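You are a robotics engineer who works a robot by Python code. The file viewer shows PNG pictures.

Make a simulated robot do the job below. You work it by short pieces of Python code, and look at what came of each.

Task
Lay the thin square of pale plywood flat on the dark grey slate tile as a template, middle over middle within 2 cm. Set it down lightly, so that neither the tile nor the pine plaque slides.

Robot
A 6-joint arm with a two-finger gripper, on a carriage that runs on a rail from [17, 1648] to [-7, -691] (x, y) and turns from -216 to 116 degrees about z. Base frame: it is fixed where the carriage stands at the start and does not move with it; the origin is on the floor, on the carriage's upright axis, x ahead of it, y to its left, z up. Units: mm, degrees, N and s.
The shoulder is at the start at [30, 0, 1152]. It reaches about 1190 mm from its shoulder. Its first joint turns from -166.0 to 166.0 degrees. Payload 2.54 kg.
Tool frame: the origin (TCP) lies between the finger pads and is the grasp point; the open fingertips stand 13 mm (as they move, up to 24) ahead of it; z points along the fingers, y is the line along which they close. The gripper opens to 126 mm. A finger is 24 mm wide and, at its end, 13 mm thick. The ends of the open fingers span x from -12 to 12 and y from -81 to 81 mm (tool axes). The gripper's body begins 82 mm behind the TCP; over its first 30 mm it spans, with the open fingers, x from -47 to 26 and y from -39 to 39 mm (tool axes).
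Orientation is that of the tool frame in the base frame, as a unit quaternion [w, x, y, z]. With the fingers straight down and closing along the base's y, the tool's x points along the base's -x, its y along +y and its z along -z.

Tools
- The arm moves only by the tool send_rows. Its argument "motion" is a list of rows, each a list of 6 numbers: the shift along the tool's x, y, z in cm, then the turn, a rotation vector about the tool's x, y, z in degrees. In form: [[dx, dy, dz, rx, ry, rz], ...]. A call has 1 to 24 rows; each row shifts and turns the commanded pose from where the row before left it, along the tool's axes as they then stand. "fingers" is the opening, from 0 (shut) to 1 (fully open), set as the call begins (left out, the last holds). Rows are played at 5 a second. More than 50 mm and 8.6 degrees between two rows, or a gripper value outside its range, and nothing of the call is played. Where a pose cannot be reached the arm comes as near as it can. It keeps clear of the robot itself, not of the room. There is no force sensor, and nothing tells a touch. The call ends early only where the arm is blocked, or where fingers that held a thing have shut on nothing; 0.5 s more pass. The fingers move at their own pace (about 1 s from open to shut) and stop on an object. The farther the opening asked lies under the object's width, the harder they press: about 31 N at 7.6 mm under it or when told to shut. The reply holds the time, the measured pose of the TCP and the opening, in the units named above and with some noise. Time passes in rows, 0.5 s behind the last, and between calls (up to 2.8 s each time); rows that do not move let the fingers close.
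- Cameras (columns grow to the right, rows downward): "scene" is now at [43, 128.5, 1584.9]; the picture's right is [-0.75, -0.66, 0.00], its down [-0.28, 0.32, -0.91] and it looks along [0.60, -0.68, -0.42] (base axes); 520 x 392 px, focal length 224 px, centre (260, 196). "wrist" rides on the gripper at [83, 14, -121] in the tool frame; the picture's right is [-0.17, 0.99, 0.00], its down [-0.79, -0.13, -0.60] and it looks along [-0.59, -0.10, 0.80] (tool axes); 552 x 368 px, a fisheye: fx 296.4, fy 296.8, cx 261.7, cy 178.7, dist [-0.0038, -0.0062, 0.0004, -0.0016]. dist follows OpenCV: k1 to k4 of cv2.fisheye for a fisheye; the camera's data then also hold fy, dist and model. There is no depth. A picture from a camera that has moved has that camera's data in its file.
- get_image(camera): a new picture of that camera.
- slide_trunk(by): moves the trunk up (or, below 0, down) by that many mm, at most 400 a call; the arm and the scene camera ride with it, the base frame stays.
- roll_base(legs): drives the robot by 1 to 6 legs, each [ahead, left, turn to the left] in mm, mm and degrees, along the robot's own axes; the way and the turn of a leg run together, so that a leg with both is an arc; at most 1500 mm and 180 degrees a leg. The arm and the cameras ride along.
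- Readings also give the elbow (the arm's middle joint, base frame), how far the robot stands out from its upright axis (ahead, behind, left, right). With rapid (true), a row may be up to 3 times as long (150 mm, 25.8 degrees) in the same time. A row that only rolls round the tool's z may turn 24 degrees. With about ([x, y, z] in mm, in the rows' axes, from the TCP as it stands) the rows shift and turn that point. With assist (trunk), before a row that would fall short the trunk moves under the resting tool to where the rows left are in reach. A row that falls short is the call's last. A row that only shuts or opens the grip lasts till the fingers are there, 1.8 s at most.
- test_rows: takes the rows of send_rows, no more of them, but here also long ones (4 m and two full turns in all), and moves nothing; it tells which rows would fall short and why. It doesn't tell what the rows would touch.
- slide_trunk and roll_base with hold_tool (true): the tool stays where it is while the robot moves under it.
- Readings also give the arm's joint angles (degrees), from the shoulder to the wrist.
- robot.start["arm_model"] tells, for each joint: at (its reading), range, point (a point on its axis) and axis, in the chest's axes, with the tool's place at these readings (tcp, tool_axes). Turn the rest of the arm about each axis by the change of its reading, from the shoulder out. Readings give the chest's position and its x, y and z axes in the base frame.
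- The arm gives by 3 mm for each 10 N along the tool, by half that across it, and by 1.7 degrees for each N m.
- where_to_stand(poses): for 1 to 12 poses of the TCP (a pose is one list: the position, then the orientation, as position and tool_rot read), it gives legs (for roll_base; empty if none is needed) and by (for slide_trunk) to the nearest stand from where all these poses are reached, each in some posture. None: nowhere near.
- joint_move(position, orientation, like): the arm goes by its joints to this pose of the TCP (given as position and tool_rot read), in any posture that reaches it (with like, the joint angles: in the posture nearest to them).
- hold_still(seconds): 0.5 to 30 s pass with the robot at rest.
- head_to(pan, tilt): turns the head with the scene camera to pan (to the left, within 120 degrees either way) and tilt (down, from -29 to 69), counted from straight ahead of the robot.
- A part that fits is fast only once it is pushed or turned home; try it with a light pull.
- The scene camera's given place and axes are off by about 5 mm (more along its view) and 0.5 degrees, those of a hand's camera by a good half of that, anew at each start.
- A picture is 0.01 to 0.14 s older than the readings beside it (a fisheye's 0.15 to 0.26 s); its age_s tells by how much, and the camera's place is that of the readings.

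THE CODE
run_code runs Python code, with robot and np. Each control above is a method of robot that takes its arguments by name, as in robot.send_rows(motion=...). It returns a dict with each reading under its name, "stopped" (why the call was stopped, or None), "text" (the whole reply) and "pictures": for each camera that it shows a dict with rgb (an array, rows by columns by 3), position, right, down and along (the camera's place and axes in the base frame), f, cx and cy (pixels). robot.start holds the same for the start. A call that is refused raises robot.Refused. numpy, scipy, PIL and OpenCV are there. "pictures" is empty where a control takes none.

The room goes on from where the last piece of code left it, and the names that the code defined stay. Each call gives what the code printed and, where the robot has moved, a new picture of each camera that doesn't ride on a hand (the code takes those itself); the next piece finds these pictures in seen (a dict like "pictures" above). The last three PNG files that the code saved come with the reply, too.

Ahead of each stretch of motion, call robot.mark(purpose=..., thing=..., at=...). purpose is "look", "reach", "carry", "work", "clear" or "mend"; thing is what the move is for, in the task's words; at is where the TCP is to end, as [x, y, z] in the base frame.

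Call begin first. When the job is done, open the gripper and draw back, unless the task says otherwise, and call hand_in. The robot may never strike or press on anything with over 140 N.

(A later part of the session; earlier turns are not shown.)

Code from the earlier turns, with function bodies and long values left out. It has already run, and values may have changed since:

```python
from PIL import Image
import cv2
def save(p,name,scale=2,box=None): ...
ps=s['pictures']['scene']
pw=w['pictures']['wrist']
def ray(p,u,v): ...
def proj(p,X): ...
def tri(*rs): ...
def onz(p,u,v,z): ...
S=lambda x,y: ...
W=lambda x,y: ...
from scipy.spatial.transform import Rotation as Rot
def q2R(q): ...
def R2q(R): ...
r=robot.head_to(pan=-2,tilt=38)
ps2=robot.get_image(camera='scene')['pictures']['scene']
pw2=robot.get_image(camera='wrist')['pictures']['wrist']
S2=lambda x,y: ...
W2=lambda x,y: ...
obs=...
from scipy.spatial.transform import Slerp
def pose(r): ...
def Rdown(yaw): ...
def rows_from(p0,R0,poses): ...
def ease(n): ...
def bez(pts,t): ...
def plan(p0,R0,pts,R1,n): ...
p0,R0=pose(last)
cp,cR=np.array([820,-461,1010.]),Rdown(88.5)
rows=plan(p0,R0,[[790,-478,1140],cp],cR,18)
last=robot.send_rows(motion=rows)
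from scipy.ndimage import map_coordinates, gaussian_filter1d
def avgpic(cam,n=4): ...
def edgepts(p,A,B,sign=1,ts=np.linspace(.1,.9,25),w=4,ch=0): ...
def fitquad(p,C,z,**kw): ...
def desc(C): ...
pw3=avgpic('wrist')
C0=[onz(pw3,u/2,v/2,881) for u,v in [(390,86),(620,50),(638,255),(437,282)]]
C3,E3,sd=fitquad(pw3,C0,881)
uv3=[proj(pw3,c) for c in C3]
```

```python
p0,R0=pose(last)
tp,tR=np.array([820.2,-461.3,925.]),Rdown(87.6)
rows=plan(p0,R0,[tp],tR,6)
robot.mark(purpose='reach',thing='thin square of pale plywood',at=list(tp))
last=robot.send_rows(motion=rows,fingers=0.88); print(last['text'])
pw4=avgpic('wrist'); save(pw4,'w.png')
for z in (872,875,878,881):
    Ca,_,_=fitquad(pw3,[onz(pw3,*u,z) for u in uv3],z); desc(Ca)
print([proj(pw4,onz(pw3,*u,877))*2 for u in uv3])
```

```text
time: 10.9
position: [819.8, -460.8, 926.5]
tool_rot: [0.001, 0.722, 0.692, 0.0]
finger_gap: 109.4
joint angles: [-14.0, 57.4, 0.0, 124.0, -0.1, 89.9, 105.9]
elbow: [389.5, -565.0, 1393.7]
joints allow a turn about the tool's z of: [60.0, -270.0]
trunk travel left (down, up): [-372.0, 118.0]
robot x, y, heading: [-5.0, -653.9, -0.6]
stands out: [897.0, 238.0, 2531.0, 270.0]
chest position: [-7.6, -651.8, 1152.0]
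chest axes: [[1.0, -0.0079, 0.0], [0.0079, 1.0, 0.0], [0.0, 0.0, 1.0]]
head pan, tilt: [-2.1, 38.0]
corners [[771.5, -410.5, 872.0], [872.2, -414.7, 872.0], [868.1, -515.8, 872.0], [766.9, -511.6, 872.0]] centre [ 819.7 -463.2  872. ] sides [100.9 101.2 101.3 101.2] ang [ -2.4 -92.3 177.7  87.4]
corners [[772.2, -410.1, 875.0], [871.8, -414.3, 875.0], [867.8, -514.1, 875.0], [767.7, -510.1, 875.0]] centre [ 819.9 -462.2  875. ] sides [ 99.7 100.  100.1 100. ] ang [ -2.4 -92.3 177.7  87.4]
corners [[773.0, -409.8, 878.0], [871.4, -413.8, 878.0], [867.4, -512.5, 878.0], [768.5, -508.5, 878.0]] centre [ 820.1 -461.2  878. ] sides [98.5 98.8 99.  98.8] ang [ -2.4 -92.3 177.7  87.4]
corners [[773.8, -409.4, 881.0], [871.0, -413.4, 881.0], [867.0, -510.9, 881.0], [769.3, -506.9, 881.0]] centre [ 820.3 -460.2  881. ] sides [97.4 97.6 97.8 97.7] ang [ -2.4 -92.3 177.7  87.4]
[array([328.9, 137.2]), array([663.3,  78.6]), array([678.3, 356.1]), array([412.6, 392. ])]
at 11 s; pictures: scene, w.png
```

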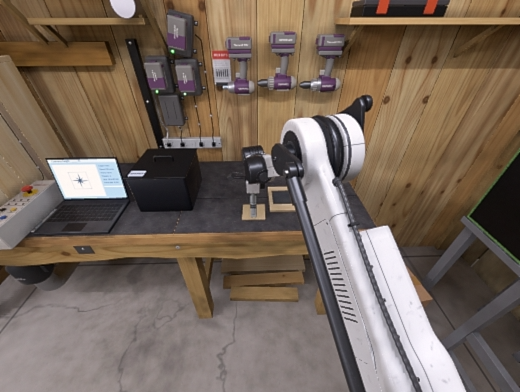

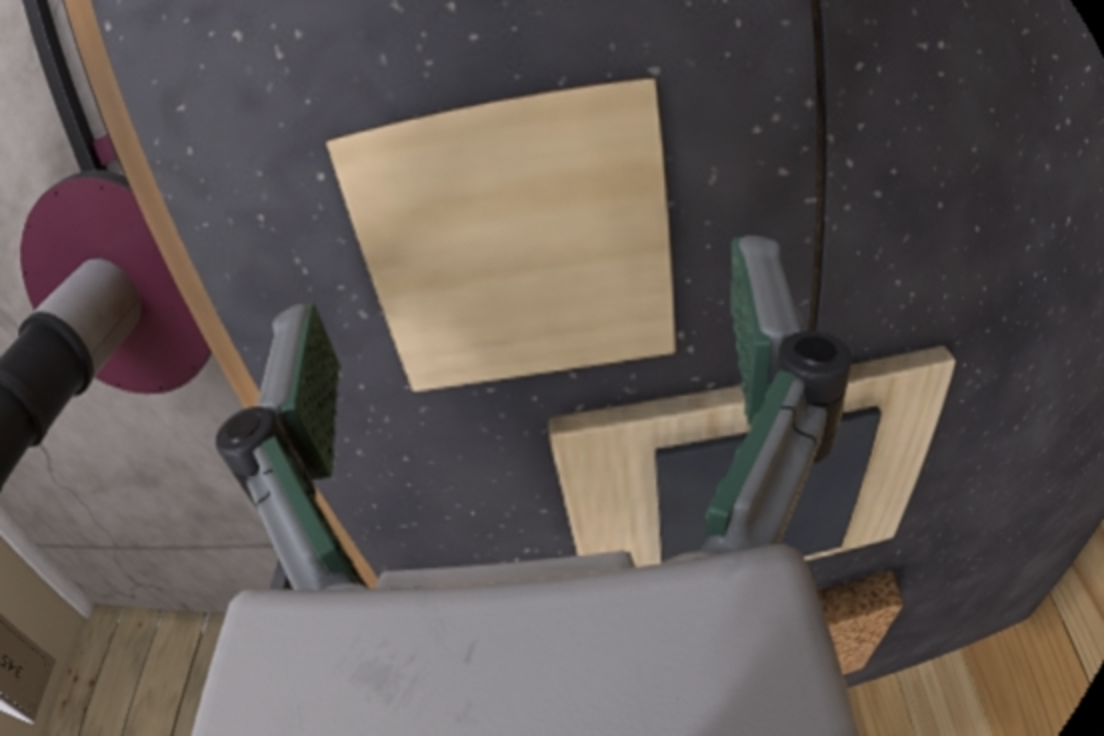

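```python
def projv(p,X):
    d=X-p['position']; c=np.stack([d@p['right'],d@p['down'],d@p['along']],-1)
    if p.get('model')=='fisheye':
        r=np.hypot(c[...,0],c[...,1]); t=np.arctan2(r,c[...,2]); k=p['dist']
        td=t*(1+k[0]*t**2+k[1]*t**4+k[2]*t**6+k[3]*t**8)
        return np.stack([p['cx']+p['f']*td*c[...,0]/r,p['cy']+p['fy']*td*c[...,1]/r],-1)
    return np.stack([p['cx']+p['f']*c[...,0]/c[...,2],p['cy']+p['f']*c[...,1]/c[...,2]],-1)
def ortho(p,z,x0=700,x1=1050,y0=-340,y1=-700,s=3):
    xs=x0+np.arange((x1-x0)*s)/s; ys=y0-np.arange((y0-y1)*s)/s
    X,Y=np.meshgrid(xs,ys); uv=(projv(p,np.stack([X,Y,np.full_like(X,z)],-1))-.5).astype(np.float32)
    return cv2.remap(p['rgb'],uv[...,0],uv[...,1],cv2.INTER_CUBIC)
print(pw3['position'],pw4['position'])
for z in (868,872,875,878):
    Ca,_,_=fitquad(pw3,[onz(pw3,*u,z) for u in uv3],z); Cb,_,_=fitquad(pw4,[onz(pw4,u/2,v/2,z) for u,v in [(327,143),(656,79),(675,353),(414,391)]],z)
    desc(Ca);desc(Cb)
z0=872
o3,o4=ortho(pw3,z0),ortho(pw4,z0)
g3,g4=[cv2.cvtColor(o,cv2.COLOR_RGB2GRAY).astype(np.float32) for o in (o3,o4)]
def dog(g): return cv2.GaussianBlur(g,(0,0),3)-cv2.GaussianBlur(g,(0,0),9)
d3,d4=dog(g3),dog(g4)
def matmask(o):
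    b=cv2.medianBlur(o,21).astype(int); return ((b[...,2]>=b[...,0]-3)&(b[...,2]>=b[...,1])&(b[...,0]>45)&(b[...,0]<100))
m=cv2.erode((matmask(o3)&matmask(o4)).astype(np.uint8),np.ones((35,35)))
from scipy.ndimage import maximum_filter
pk=np.argwhere((d3==maximum_filter(d3,25))&(d3>3.5)&(m>0))
M=[]
for y,x in pk:
    if min(x,y)<32 or y>d3.shape[0]-33 or x>d3.shape[1]-33: continue
    R=cv2.matchTemplate(d4[y-30:y+31,x-30:x+31],d3[y-15:y+16,x-15:x+16],cv2.TM_CCOEFF_NORMED)
    j,i=np.unravel_index(R.argmax(),R.shape)
    if R.max()<.88 or min(i,j)<1 or max(i,j)>29: continue
    sx=.5*(R[j,i-1]-R[j,i+1])/(R[j,i-1]-2*R[j,i]+R[j,i+1]); sy=.5*(R[j-1,i]-R[j+1,i])/(R[j-1,i]-2*R[j,i]+R[j+1,i])
    M.append([700+x/3,-340-y/3,700+(x+i+sx-15)/3,-340-(y+j+sy-15)/3])
M=np.array(M); print(len(M))
Aff,inl=cv2.estimateAffinePartial2D(M[:,:2].copy(),M[:,2:].copy(),ransacReprojThreshold=1.0); inl=inl.ravel()>0
sc=np.hypot(Aff[0,0],Aff[1,0]); print('scale',sc,inl.sum(),'mean shift',(M[inl,2:]-M[inl,:2]).mean(0))
h3,h4=pw3['position'][2]-z0,pw4['position'][2]-z0
print('table z',z0+(sc-1)/(1/h4-1/h3))
im=(o3//2+o4//2).copy()
for a in M[inl]: cv2.line(im,(int((a[0]-700)*3),int((-340-a[1])*3)),(int((a[0]+10*(a[2]-a[0])-700)*3),int((-340-a[1]-10*(a[3]-a[1]))*3)),(255,0,0),1)
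Image.fromarray(im).save('o.png')
save(pw4,'f1.png',10,(110,140,190,250));save(pw4,'f2.png',10,(350,105,430,225))
```

```text
[ 837.3 -377.1 1130.1] [ 838.3 -378.8 1045.8]
corners [[770.4, -411.1, 868.0], [872.8, -415.3, 868.0], [868.6, -517.9, 868.0], [765.8, -513.7, 868.0]] centre [ 819.4 -464.5  868. ] sides [102.4 102.7 102.9 102.8] ang [ -2.4 -92.3 177.7  87.4]
corners [[767.8, -412.7, 868.0], [870.7, -415.3, 868.0], [867.9, -518.5, 868.0], [764.7, -516.0, 868.0]] centre [ 817.8 -465.6  868. ] sides [103.  103.2 103.3 103.4] ang [ -1.5 -91.6 178.6  88.3]
corners [[771.5, -410.5, 872.0], [872.2, -414.7, 872.0], [868.1, -515.8, 872.0], [766.9, -511.6, 872.0]] centre [ 819.7 -463.2  872. ] sides [100.9 101.2 101.3 101.2] ang [ -2.4 -92.3 177.7  87.4]
corners [[769.4, -411.9, 872.0], [870.0, -414.5, 872.0], [867.2, -515.4, 872.0], [766.3, -512.9, 872.0]] centre [ 818.2 -463.7  872. ] sides [100.7 100.9 100.9 101. ] ang [ -1.5 -91.6 178.6  88.3]
corners [[772.2, -410.1, 875.0], [871.8, -414.3, 875.0], [867.8, -514.1, 875.0], [767.7, -510.1, 875.0]] centre [ 819.9 -462.2  875. ] sides [ 99.7 100.  100.1 100. ] ang [ -2.4 -92.3 177.7  87.4]
corners [[770.6, -411.3, 875.0], [869.5, -413.9, 875.0], [866.7, -513.0, 875.0], [767.6, -510.6, 875.0]] centre [ 818.6 -462.2  875. ] sides [98.9 99.2 99.2 99.3] ang [ -1.5 -91.6 178.6  88.3]
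corners [[773.0, -409.8, 878.0], [871.4, -413.8, 878.0], [867.4, -512.5, 878.0], [768.5, -508.5, 878.0]] centre [ 820.1 -461.2  878. ] sides [98.5 98.8 99.  98.8] ang [ -2.4 -92.3 177.7  87.4]
corners [[771.8, -410.8, 878.0], [868.9, -413.3, 878.0], [866.2, -510.7, 878.0], [768.8, -508.3, 878.0]] centre [ 818.9 -460.7  878. ] sides [97.2 97.4 97.5 97.5] ang [ -1.5 -91.6 178.6  88.3]
97
scale 0.9929164966521986 96 mean shift [-1.3  0.5]
table z 868.2307208208192
at 11 s; pictures: o.png, f1.png, f2.png
```

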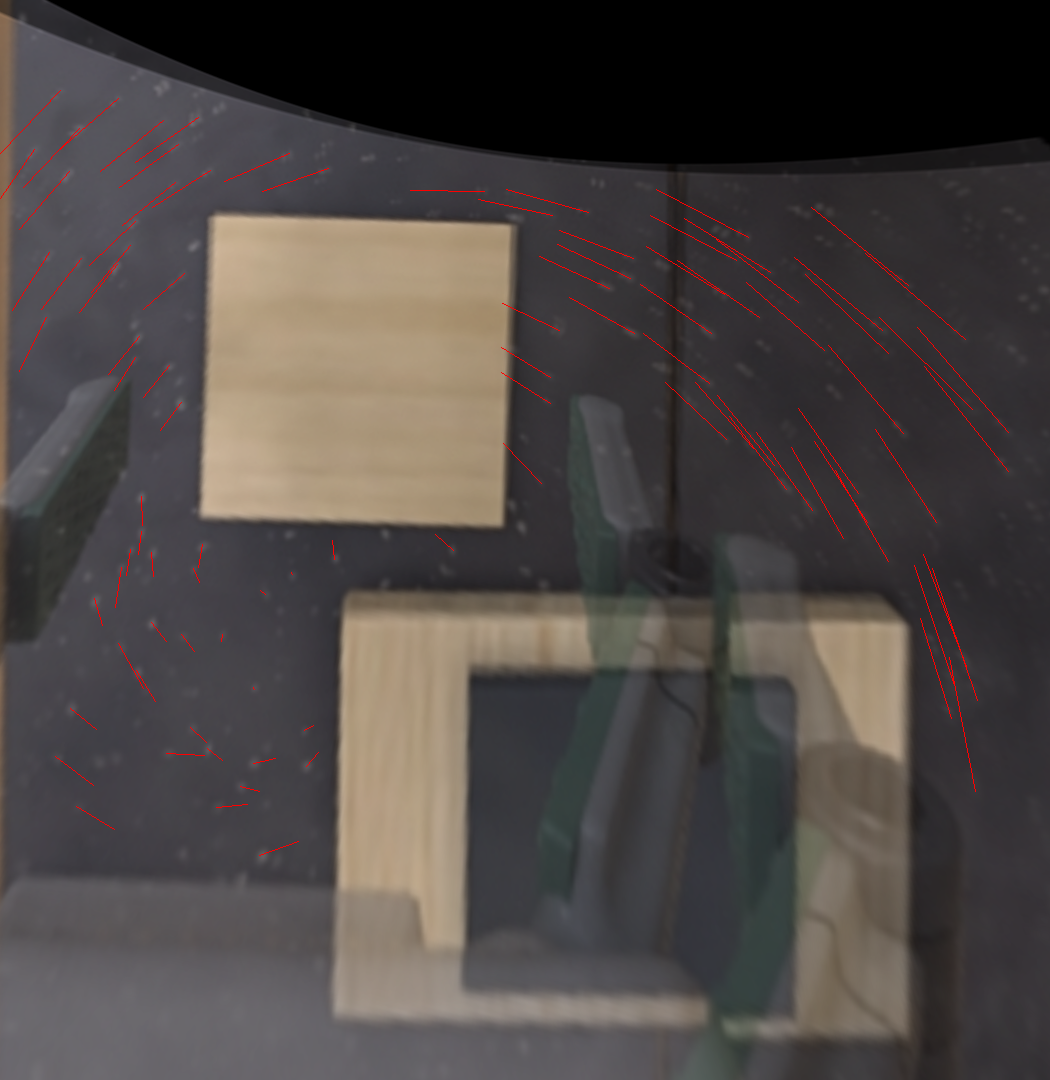

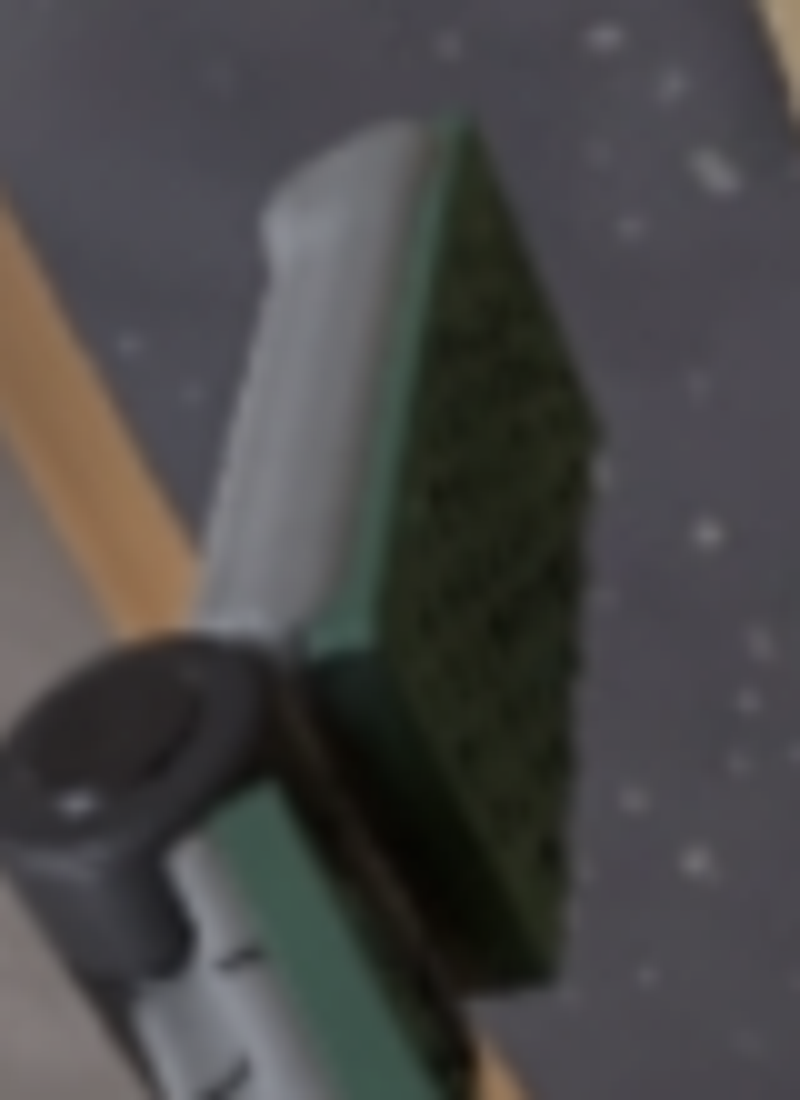

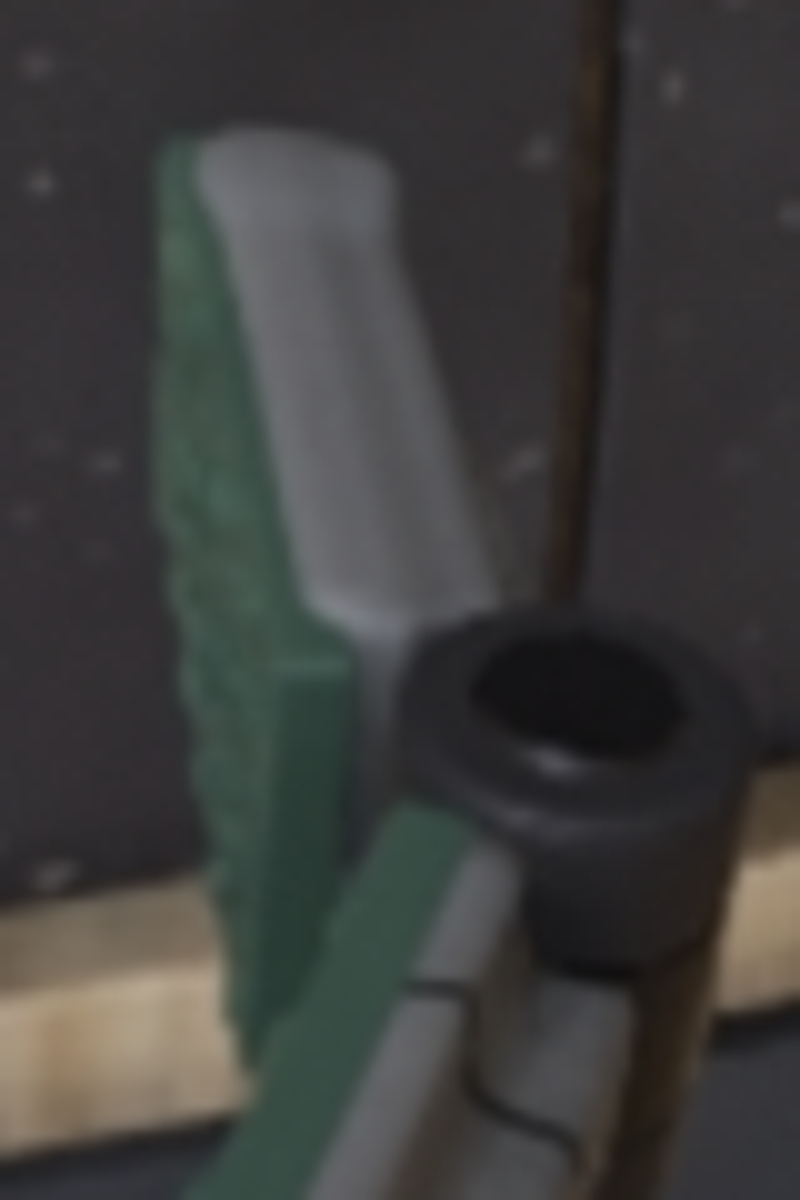

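```python
np.set_printoptions(precision=4,suppress=True)
for p in (pw,pw2,pw3,pw4): print(p['position'],p['right'],p['down'],p['along'],np.degrees(np.arctan2(p['right'][1],p['right'][0])))
for i in range(3):
    g=robot.get_image(camera='wrist'); p=g['pictures']['wrist']; print(g['text'][:300].replace('\n','; ')); print(p['position'],p['right'])
    Cb,_,_=fitquad(p,[onz(pw4,u/2,v/2,871) for u,v in [(327,143),(656,79),(675,353),(414,391)]],871); desc(Cb)
# camera in tool frame
p0,R0=pose(robot.start); p0=np.array([465.1,-8.9,1184.3])
ct=dict(pw); ct['position']=np.array([83.2,14,-121.1])
for k in ('right','down','along'): ct[k]=R0.inv().apply(pw[k])
def ony(p,u,v,y):
    o,d=ray(p,u,v); return o+d*(y-o[1])/d[1]
def onx(p,u,v,x):
    o,d=ray(p,u,v); return o+d*(x-o[0])/d[0]
for nm,uv,s in [('L tip near',(110+46.8,140+11.2),-1),('L tip far',(110+60.8,140+43),-1),('L base near',(110+37.5,140+65),-1),('L base far',(110+56,140+98.5),-1),('R tip near',(350+16,105+13.5),1),('R tip far',(350+15.5,105+50),1),('R base near',(350+28,105+66.5),1),('R base far',(350+24,105+108),1)]:
    print(nm,ony(ct,*uv,s*54.7),onx(ct,*uv,11 if 'near' in nm else -11))
```

```text
[ 381.9    5.1 1305.4] [0.1661 0.9861 0.0004] [ 0.7909 -0.1335  0.5972] [ 0.5889 -0.0989 -0.8021] 80.43877350813081
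[ 375.5 -650.5 1305.6] [0.1734 0.9848 0.001 ] [ 0.79   -0.1397  0.5971] [ 0.5881 -0.1027 -0.8022] 80.01392707538258
[ 837.3 -377.1 1130.1] [ 0.9818 -0.1898  0.0011] [-0.1529 -0.7871  0.5976] [-0.1126 -0.5869 -0.8018] -10.941360330462597
[ 838.3 -378.8 1045.8] [ 0.9781 -0.2081  0.0015] [-0.1678 -0.7842  0.5975] [-0.1232 -0.5847 -0.8019] -12.011120673030561
taken
[ 838.3 -378.8 1045.8] [ 0.9781 -0.2081  0.0015]
corners [[769.0, -412.1, 871.0], [870.2, -414.7, 871.0], [867.4, -516.2, 871.0], [765.9, -513.6, 871.0]] centre [ 818.1256 -464.1704  871.    ] sides [101.2 101.5 101.5 101.6] ang [ -1.5 -91.6 178.6  88.3]
taken
[ 838.3 -378.8 1045.8] [ 0.9781 -0.2081  0.0015]
corners [[769.0, -412.1, 871.0], [870.2, -414.7, 871.0], [867.4, -516.2, 871.0], [765.9, -513.6, 871.0]] centre [ 818.1316 -464.161   871.    ] sides [101.2 101.5 101.5 101.6] ang [ -1.5 -91.6 178.6  88.3]
taken
[ 838.3 -378.8 1045.8] [ 0.9781 -0.2081  0.0015]
corners [[769.0, -412.1, 871.0], [870.2, -414.7, 871.0], [867.4, -516.2, 871.0], [765.9, -513.6, 871.0]] centre [ 818.1255 -464.1616  871.    ] sides [101.2 101.5 101.5 101.6] ang [ -1.5 -91.6 178.6  88.3]
L tip near [ 14.67   -54.7      9.7537] [ 11.     -58.3791  16.7614]
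L tip far [ -7.9027 -54.7     10.7539] [-11.     -57.0357  15.2367]
L base near [  3.4405 -54.7    -21.1067] [ 11.     -48.1887 -30.5839]
L base far [-20.8748 -54.7    -20.6637] [-11.     -48.1816 -30.1933]
R tip near [17.431 54.7    6.152] [11.     58.6797 18.595 ]
R tip far [-3.6655 54.7     5.6725] [-11.      58.1365  16.3766]
R base near [  0.3165  54.7    -14.8413] [ 11.      49.4539 -28.5378]
R base far [-26.2661  54.7    -14.9778] [-11.      49.024  -29.7775]
at 11 s; pictures: none, as the robot has not moved
```

```python
save(pw3,'f1.png',8,(90,150,190,300));save(pw3,'f2.png',8,(345,110,445,280)); save(pw4,'wz.png',5,(150,25,350,210))
```

```text
at 11 s; pictures: f1.png, f2.png, wz.png
```

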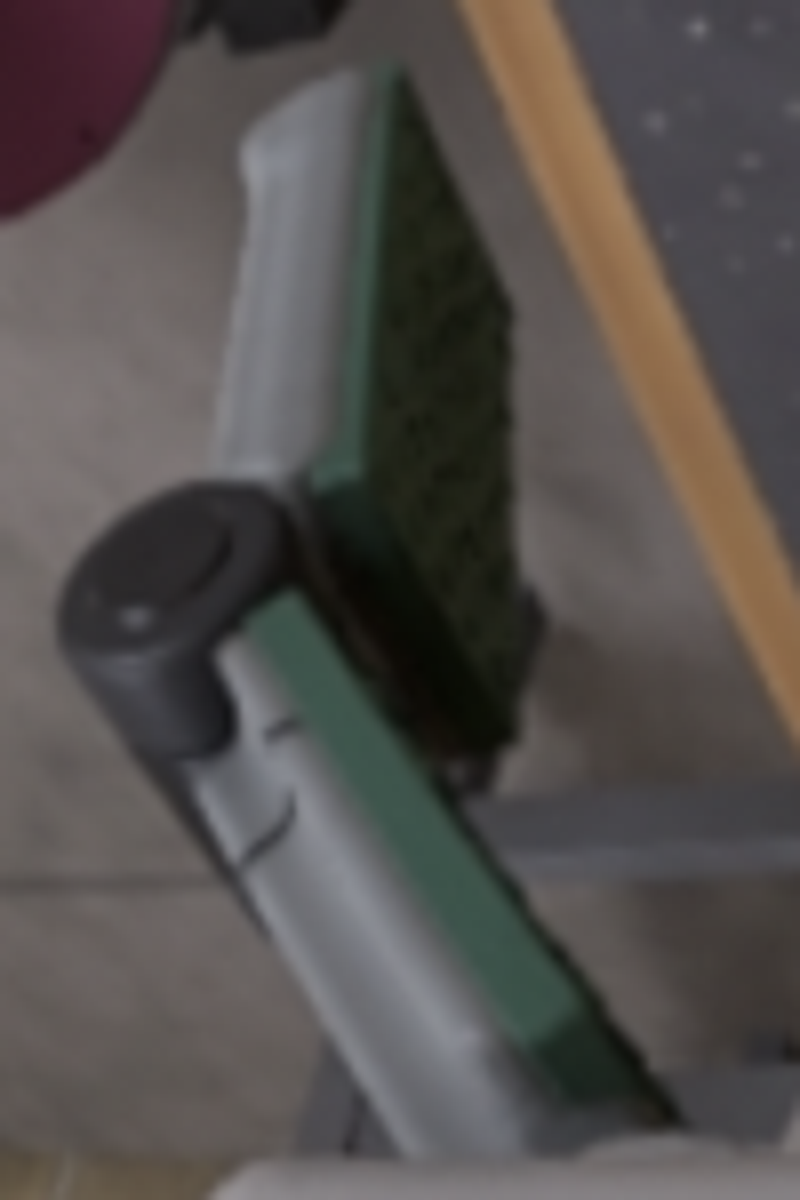

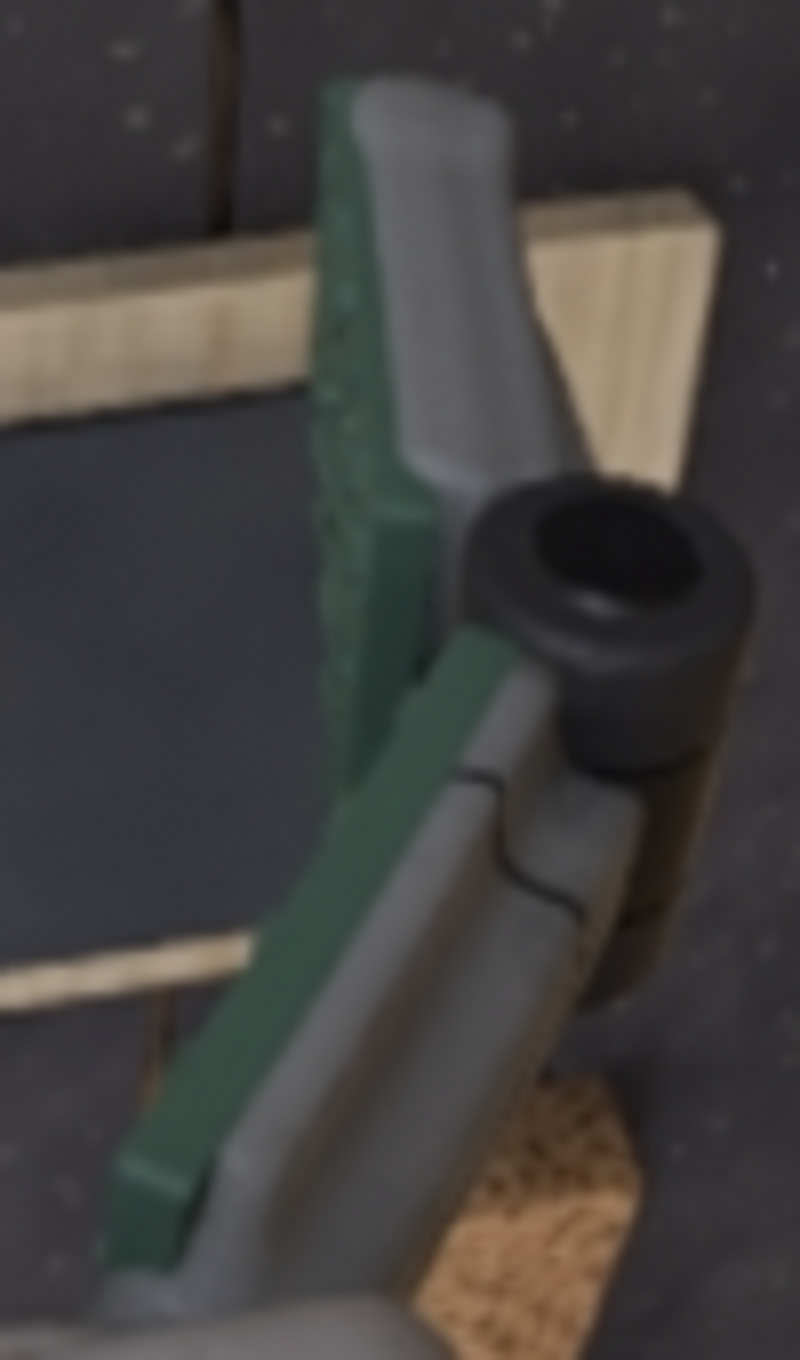

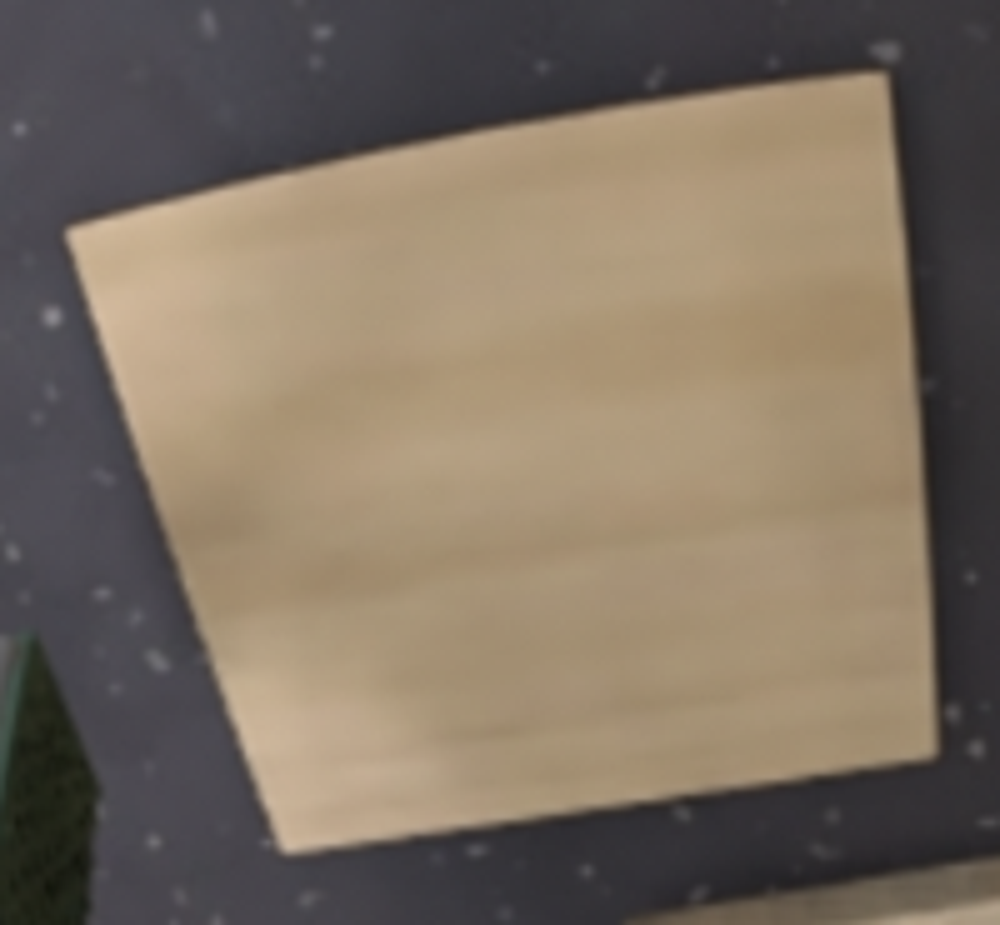

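```python
np.set_printoptions(precision=2,suppress=True)
from scipy.optimize import least_squares
L8=lambda x,y:(90+x/8,150+y/8); R8=lambda x,y:(345+x/8,110+y/8)
# (state, tip?, side, near?, uv)
F=[(1,1,-1,1,(156.8,151.2)),(1,1,-1,-1,(170.8,183)),(1,0,-1,1,(147.5,205)),(1,0,-1,-1,(166,238.5)),(1,1,1,1,(366,118.5)),(1,0,1,1,(378,171.5)),
(0,1,-1,1,L8(400,60)),(0,1,-1,-1,L8(516,312)),(0,0,-1,1,L8(362,478)),(0,0,-1,-1,L8(516,742)),(0,1,1,1,R8(326,82)),(0,0,1,1,R8(377,515))]
for s,t,sd,n,uv in F: print(s,t,sd,n,onx(ct,*uv,11*n))
def cam(d):
    c=dict(ct); c['position']=ct['position']+d[:3]; Rr=Rot.from_rotvec(np.radians(d[3:6]))
    for k in ('right','down','along'): c[k]=Rr.apply(ct[k])
    return c
def res(v):
    c=cam(v); hw=v[6]; G=v[7:].reshape(2,2,2); r=[]
    for s,t,sd,n,uv in F: r+=list((proj(c,[n*hw,sd*G[s,t,0],G[s,t,1]])-uv)/.5)
    r+=list(v[:3]/2.)+list(v[3:6]/.25)+[(G[0,1,1]-13.2)/.5,(G[0,:,0].sum()-124.6)/1,(G[1,:,0].sum()-109.4)/1,(np.linalg.norm(G[0,0]-G[0,1])-np.linalg.norm(G[1,0]-G[1,1]))/.1]
    return np.array(r)
sol=least_squares(res,np.r_[np.zeros(6),11,54,-33,68,13,49,-30,58,16]); print(sol.x,sol.fun)
```

```text
1 1 -1 1 [ 11.   -58.38  16.76]
1 1 -1 -1 [-11.   -57.04  15.24]
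1 0 -1 1 [ 11.   -48.19 -30.58]
1 0 -1 -1 [-11.   -48.18 -30.19]
1 1 1 1 [11.   58.68 18.6 ]
1 0 1 1 [ 11.    49.45 -28.54]
0 1 -1 1 [ 11.   -68.16  13.01]
0 1 -1 -1 [-11.   -67.04  11.45]
0 0 -1 1 [ 11.   -53.73 -32.85]
0 0 -1 -1 [-11.   -53.89 -32.45]
0 1 1 1 [11.   68.6  14.16]
0 0 1 1 [ 11.    54.57 -31.66]
[  1.58   0.23  -1.7   -0.17  -0.13   0.36  11.4   55.17 -32.58  69.21
  13.31  49.71 -29.91  59.09  17.16] [ 0.85  0.58 -1.01 -0.92 -0.69 -1.75 -0.08  0.22  0.15  0.89 -0.14  1.07
  0.32  1.04 -0.48 -0.8  -0.29 -0.58  0.99  1.4  -0.11 -0.37  0.41 -0.65
  0.79  0.11 -0.85 -0.67 -0.52  1.44  0.21 -0.22 -0.59 -0.08]
at 11 s; pictures: none, as the robot has not moved
```

```python
cc=cam(sol.x)
Mt=np.c_[ct['right'],ct['down'],ct['along']]
def toolpose(p):
    Rm=Rot.from_matrix(np.c_[p['right'],p['down'],p['along']]@np.linalg.inv(Mt)); return p['position']-Rm.apply(ct['position']),Rm
def corr(p):
    t,Rm=toolpose(p); c=dict(p); c['position']=t+Rm.apply(cc['position'])
    for k in ('right','down','along'): c[k]=Rm.apply(cc[k])
    return c
print(toolpose(pw3)[0],toolpose(pw4)[0])
c4=corr(pw4)
Cb,_,_=fitquad(c4,[onz(c4,u/2,v/2,873) for u,v in [(327,143),(656,79),(675,353),(414,391)]],873); desc(Cb)
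p0,R0=toolpose(pw4)
tp,tR=np.r_[Cb.mean(0)[:2],891.],Rdown(88.4)
rows=plan(p0,R0,[np.r_[tp[:2],908],tp],tR,5)
robot.mark(purpose='reach',thing='thin square of pale plywood',at=[float(v) for v in tp])
last=robot.send_rows(motion=rows); print(last['text'])
pw5=avgpic('wrist'); save(pw5,'w.png'); print(toolpose(pw5)[0])
save(pw5,'f1.png',10,(120,125,210,215));save(pw5,'f2.png',10,(330,90,420,180))
```

```text
[ 821.37 -460.02 1009.04] [ 820.88 -461.4   924.73]
corners [[769.7, -410.4, 873.0], [870.7, -413.7, 873.0], [867.4, -515.3, 873.0], [765.9, -511.9, 873.0]] centre [ 818.44 -462.83  873.  ] sides [101.  101.6 101.5 101.5] ang [ -1.9 -91.9 178.1  87.9]
time: 12.1
position: [817.0, -461.5, 896.7]
tool_rot: [0.001, 0.719, 0.695, -0.001]
finger_gap: 110.0
joint angles: [-13.9, 59.6, 0.0, 126.7, 0.0, 90.0, 105.4]
elbow: [397.6, -562.0, 1376.3]
joints allow a turn about the tool's z of: [60.0, -270.0]
trunk travel left (down, up): [-372.0, 118.0]
robot x, y, heading: [-5.0, -653.9, -0.5]
stands out: [895.0, 238.0, 2531.0, 270.0]
chest position: [-8.2, -652.0, 1152.1]
chest axes: [[1.0, -0.0078, 0.0005], [0.0078, 1.0, 0.0001], [-0.0005, -0.0001, 1.0]]
head pan, tilt: [-2.1, 38.0]
[ 818.41 -462.44  895.58]
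at 12 s; pictures: scene, w.png, f1.png, f2.png
```

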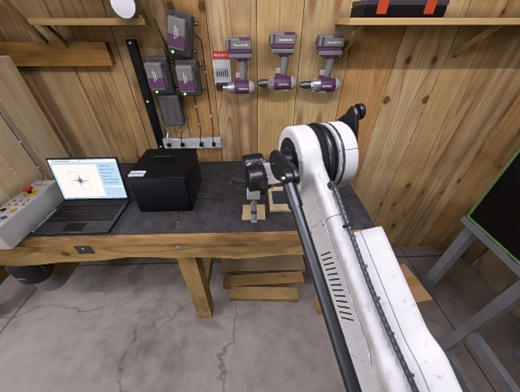

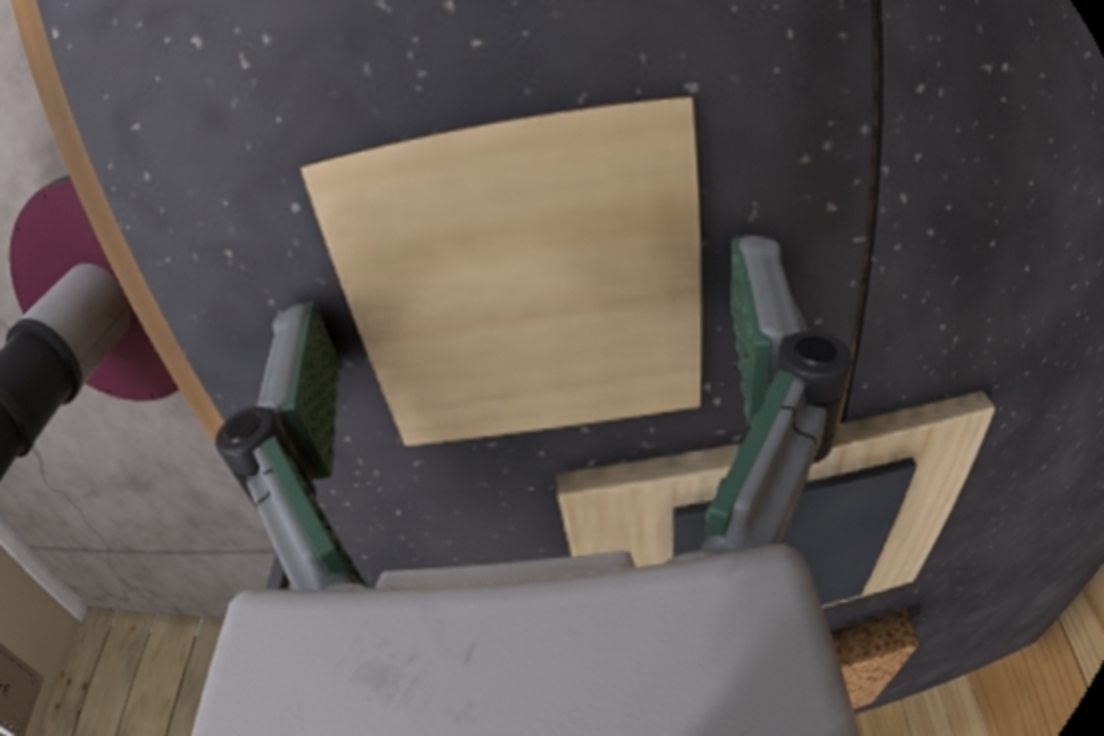

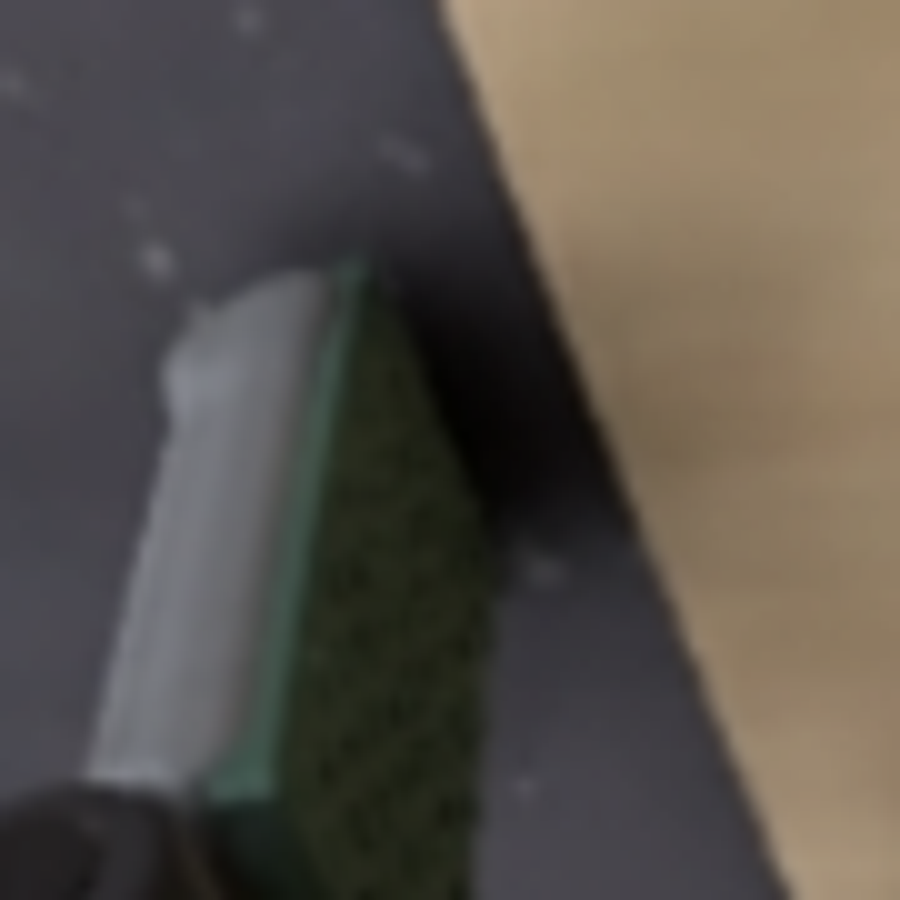

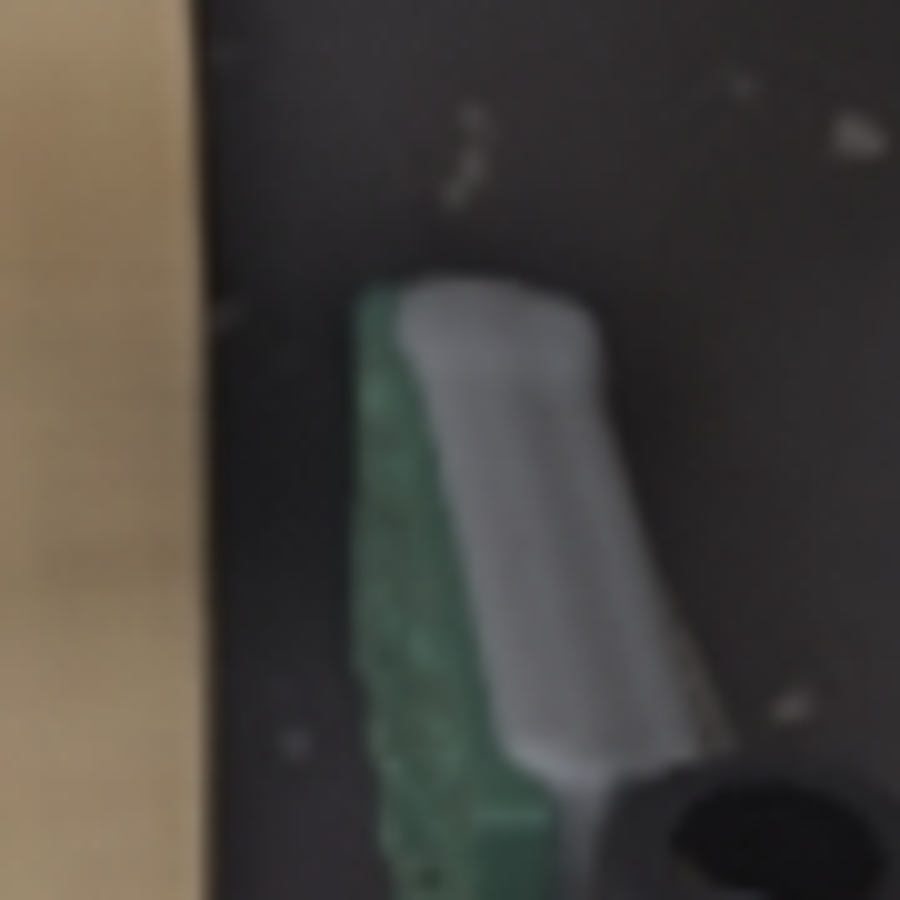

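```python
def solvepose(p,uvs,z,side=None):
    c=corr(p); Cq,E,_=fitquad(c,[onz(c,*u,z) for u in uvs],z); s=np.mean([np.linalg.norm(Cq[(i+1)%4]-Cq[i]) for i in (0,2)])
    desc(Cq); h=c['position'][2]-z
    return h/s
uv4=[(u/2,v/2) for u,v in [(327,143),(656,79),(675,353),(414,391)]]
uv5=[(u/2,v/2) for u,v in [(301,168),(693,97),(700,407),(405,445)]]
k=[solvepose(p,u,880) for p,u in ((pw3,uv3),(pw4,uv4),(pw5,uv5))]
print(k)
for side in (95,96,97,98,99,100): print(side,np.array(k)*side,np.diff(np.array(k)*side))
# forward kinematics from joints
def fk(a2,a4): return 1152+447.2*np.cos(np.radians(a2))+412.7*np.cos(np.radians(a4))-235.7
print(fk(-4.83,115.38),fk(51.5,116.5),fk(57.4,124.0),fk(59.6,126.7))
ps5=avgpic('scene'); save(ps5,'sz.png',12,(225,170,305,235))
```

```text
corners [[773.9, -408.3, 880.0], [872.2, -413.0, 880.0], [867.6, -511.8, 880.0], [768.7, -507.0, 880.0]] centre [ 820.59 -460.02  880.  ] sides [98.4 98.9 98.9 98.8] ang [ -2.8 -92.7 177.2  87. ]
corners [[772.5, -409.1, 880.0], [869.4, -412.3, 880.0], [866.2, -509.7, 880.0], [768.9, -506.5, 880.0]] centre [ 819.25 -459.39  880.  ] sides [97.  97.5 97.4 97.5] ang [ -1.9 -91.9 178.1  87.9]
corners [[771.9, -409.4, 880.0], [869.6, -412.5, 880.0], [866.4, -510.8, 880.0], [768.4, -507.7, 880.0]] centre [ 819.09 -460.11  880.  ] sides [97.8 98.4 98.  98.4] ang [ -1.8 -91.9 178.2  88. ]
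[np.float64(2.551864103815068), np.float64(1.7233736738427172), np.float64(1.4123412889640283)]
95 [242.43 163.72 134.17] [-78.71 -29.55]
96 [244.98 165.44 135.58] [-79.54 -29.86]
97 [247.53 167.17 137.  ] [-80.36 -30.17]
98 [250.08 168.89 138.41] [-81.19 -30.48]
99 [252.63 170.61 139.82] [-82.02 -30.79]
100 [255.19 172.34 141.23] [-82.85 -31.1 ]
1185.0205673578466 1010.5427080339252 926.459383792692 895.9584011581867
at 12 s; pictures: sz.png
```

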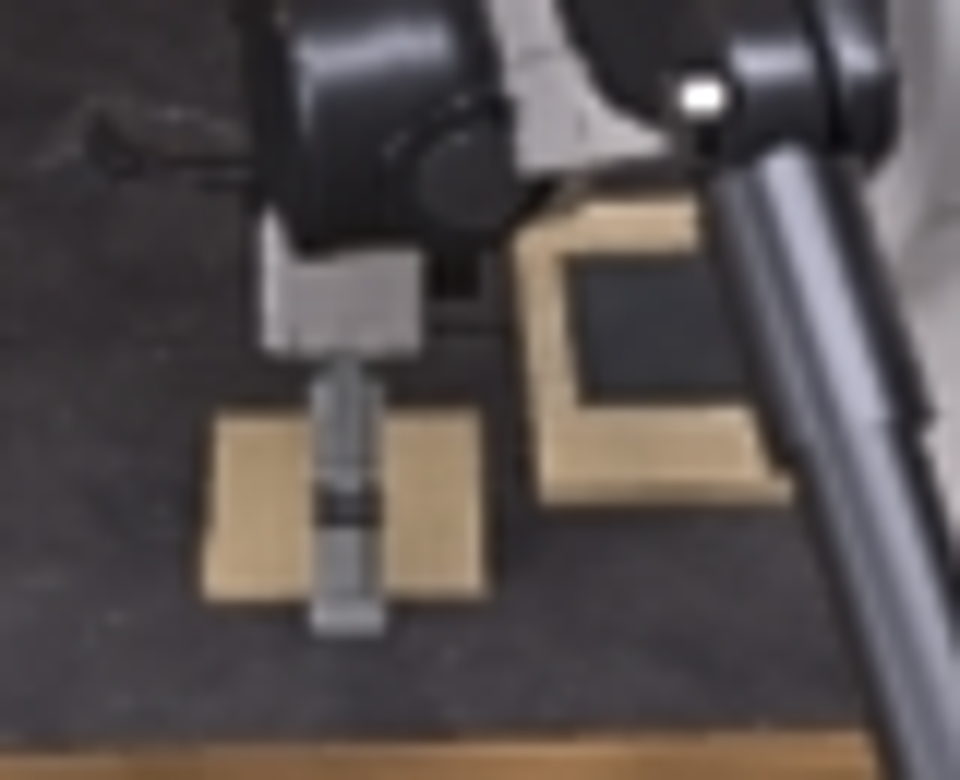

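```python
robot.mark(purpose='reach',thing='thin square of pale plywood',at=[818,-462,897])
r1=robot.send_rows(motion=[[0,0,-0.45,0,0,0]]); print(r1['position'],r1['finger_gap'],r1['chest axes'][0],r1['joint angles'])
last=robot.send_rows(motion=[[0,0,0,0,0,0]],fingers=0.725); print(last['text'])
pw6=avgpic('wrist'); save(pw6,'w.png'); print(toolpose(pw6)[0])
save(pw6,'f1.png',10,(135,120,225,210));save(pw6,'f2.png',10,(310,90,400,180))
```

```text
[816.9, -461.6, 897.2] 109.3 [1.0, -0.0079, 0.0001] [-13.9, 59.4, 0.0, 126.7, -0.1, 89.9, 105.4]
time: 13.8
position: [815.9, -463.0, 900.6]
tool_rot: [0.001, 0.719, 0.695, -0.001]
finger_gap: 93.7
joint angles: [-13.9, 59.3, 0.0, 126.5, 0.0, 90.0, 105.4]
elbow: [398.1, -563.6, 1381.9]
joints allow a turn about the tool's z of: [60.0, -270.0]
trunk travel left (down, up): [-372.0, 118.0]
robot x, y, heading: [-5.0, -653.9, -0.6]
stands out: [888.0, 237.0, 2531.0, 270.0]
chest position: [-8.0, -651.9, 1152.0]
chest axes: [[1.0, -0.0079, 0.0003], [0.0079, 1.0, 0.0001], [-0.0003, -0.0001, 1.0]]
head pan, tilt: [-2.1, 38.0]
[ 818.2  -462.4   901.15]
at 14 s; pictures: scene, w.png, f1.png, f2.png
```

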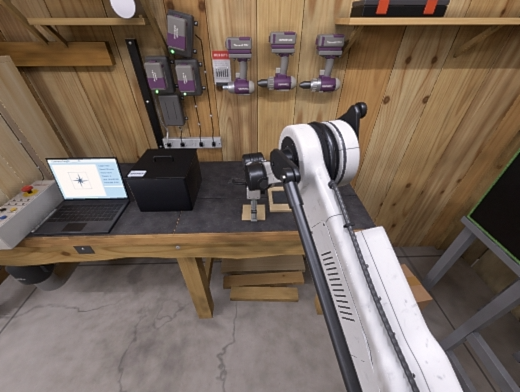

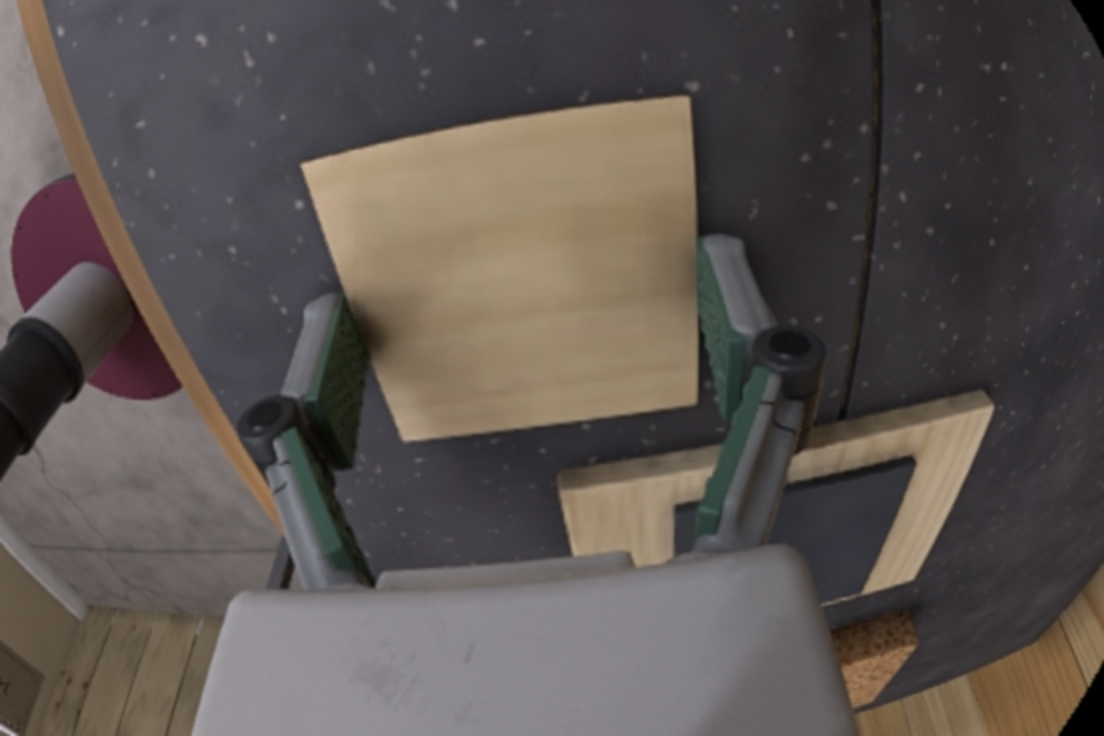

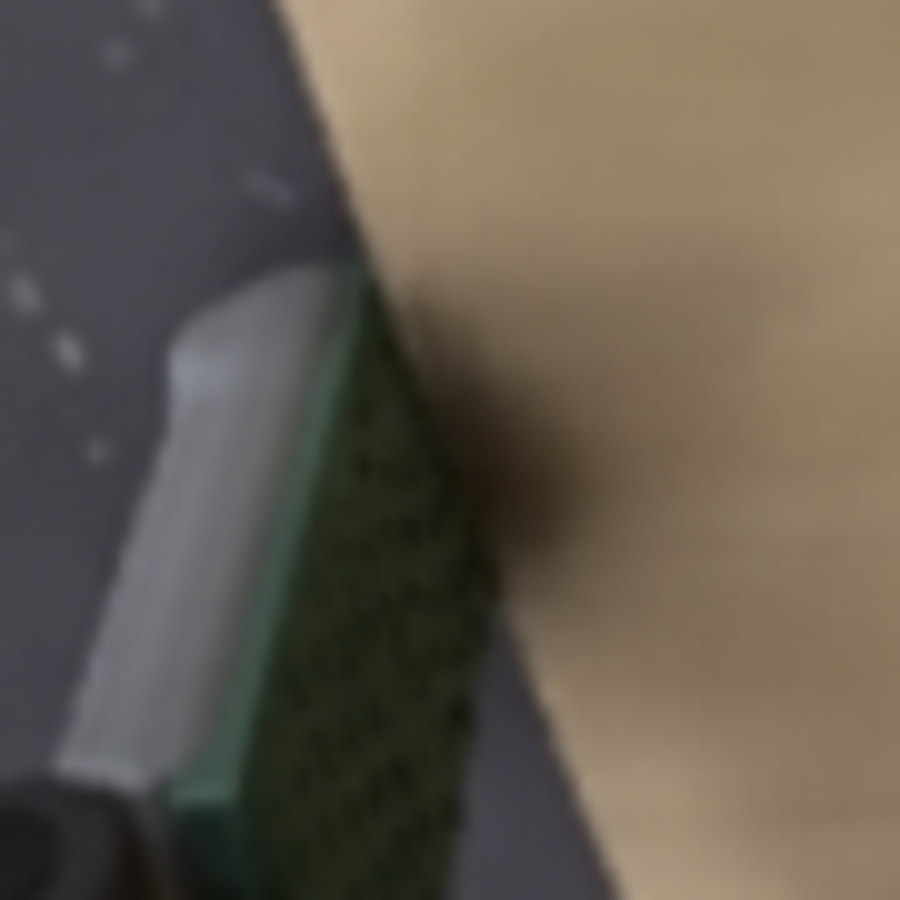

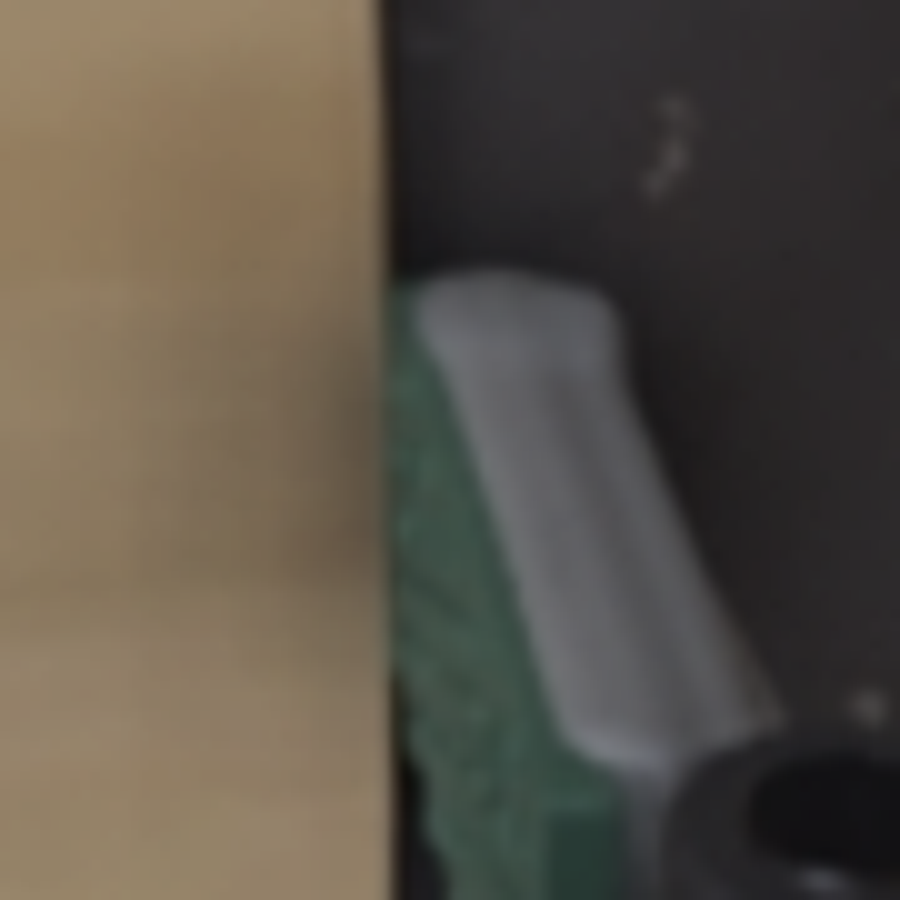

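```python
uv6=[(u/2,v/2) for u,v in [(301,164),(690,96),(697,404),(402,441)]]
print(solvepose(pw6,uv6,882)*99.5)
save(pw5,'a.png',8,(385,185,510,315)); save(pw4,'b.png',8,(370,160,495,295)); save(pw4,'c.png',8,(265,185,385,295))
```

```text
corners [[770.4, -409.3, 882.0], [869.5, -412.9, 882.0], [865.9, -512.7, 882.0], [766.3, -508.9, 882.0]] centre [ 818.05 -460.94  882.  ] sides [99.2 99.9 99.7 99.8] ang [ -2.1 -92.  177.8  87.7]
142.12209966445607
at 14 s; pictures: a.png, b.png, c.png
```

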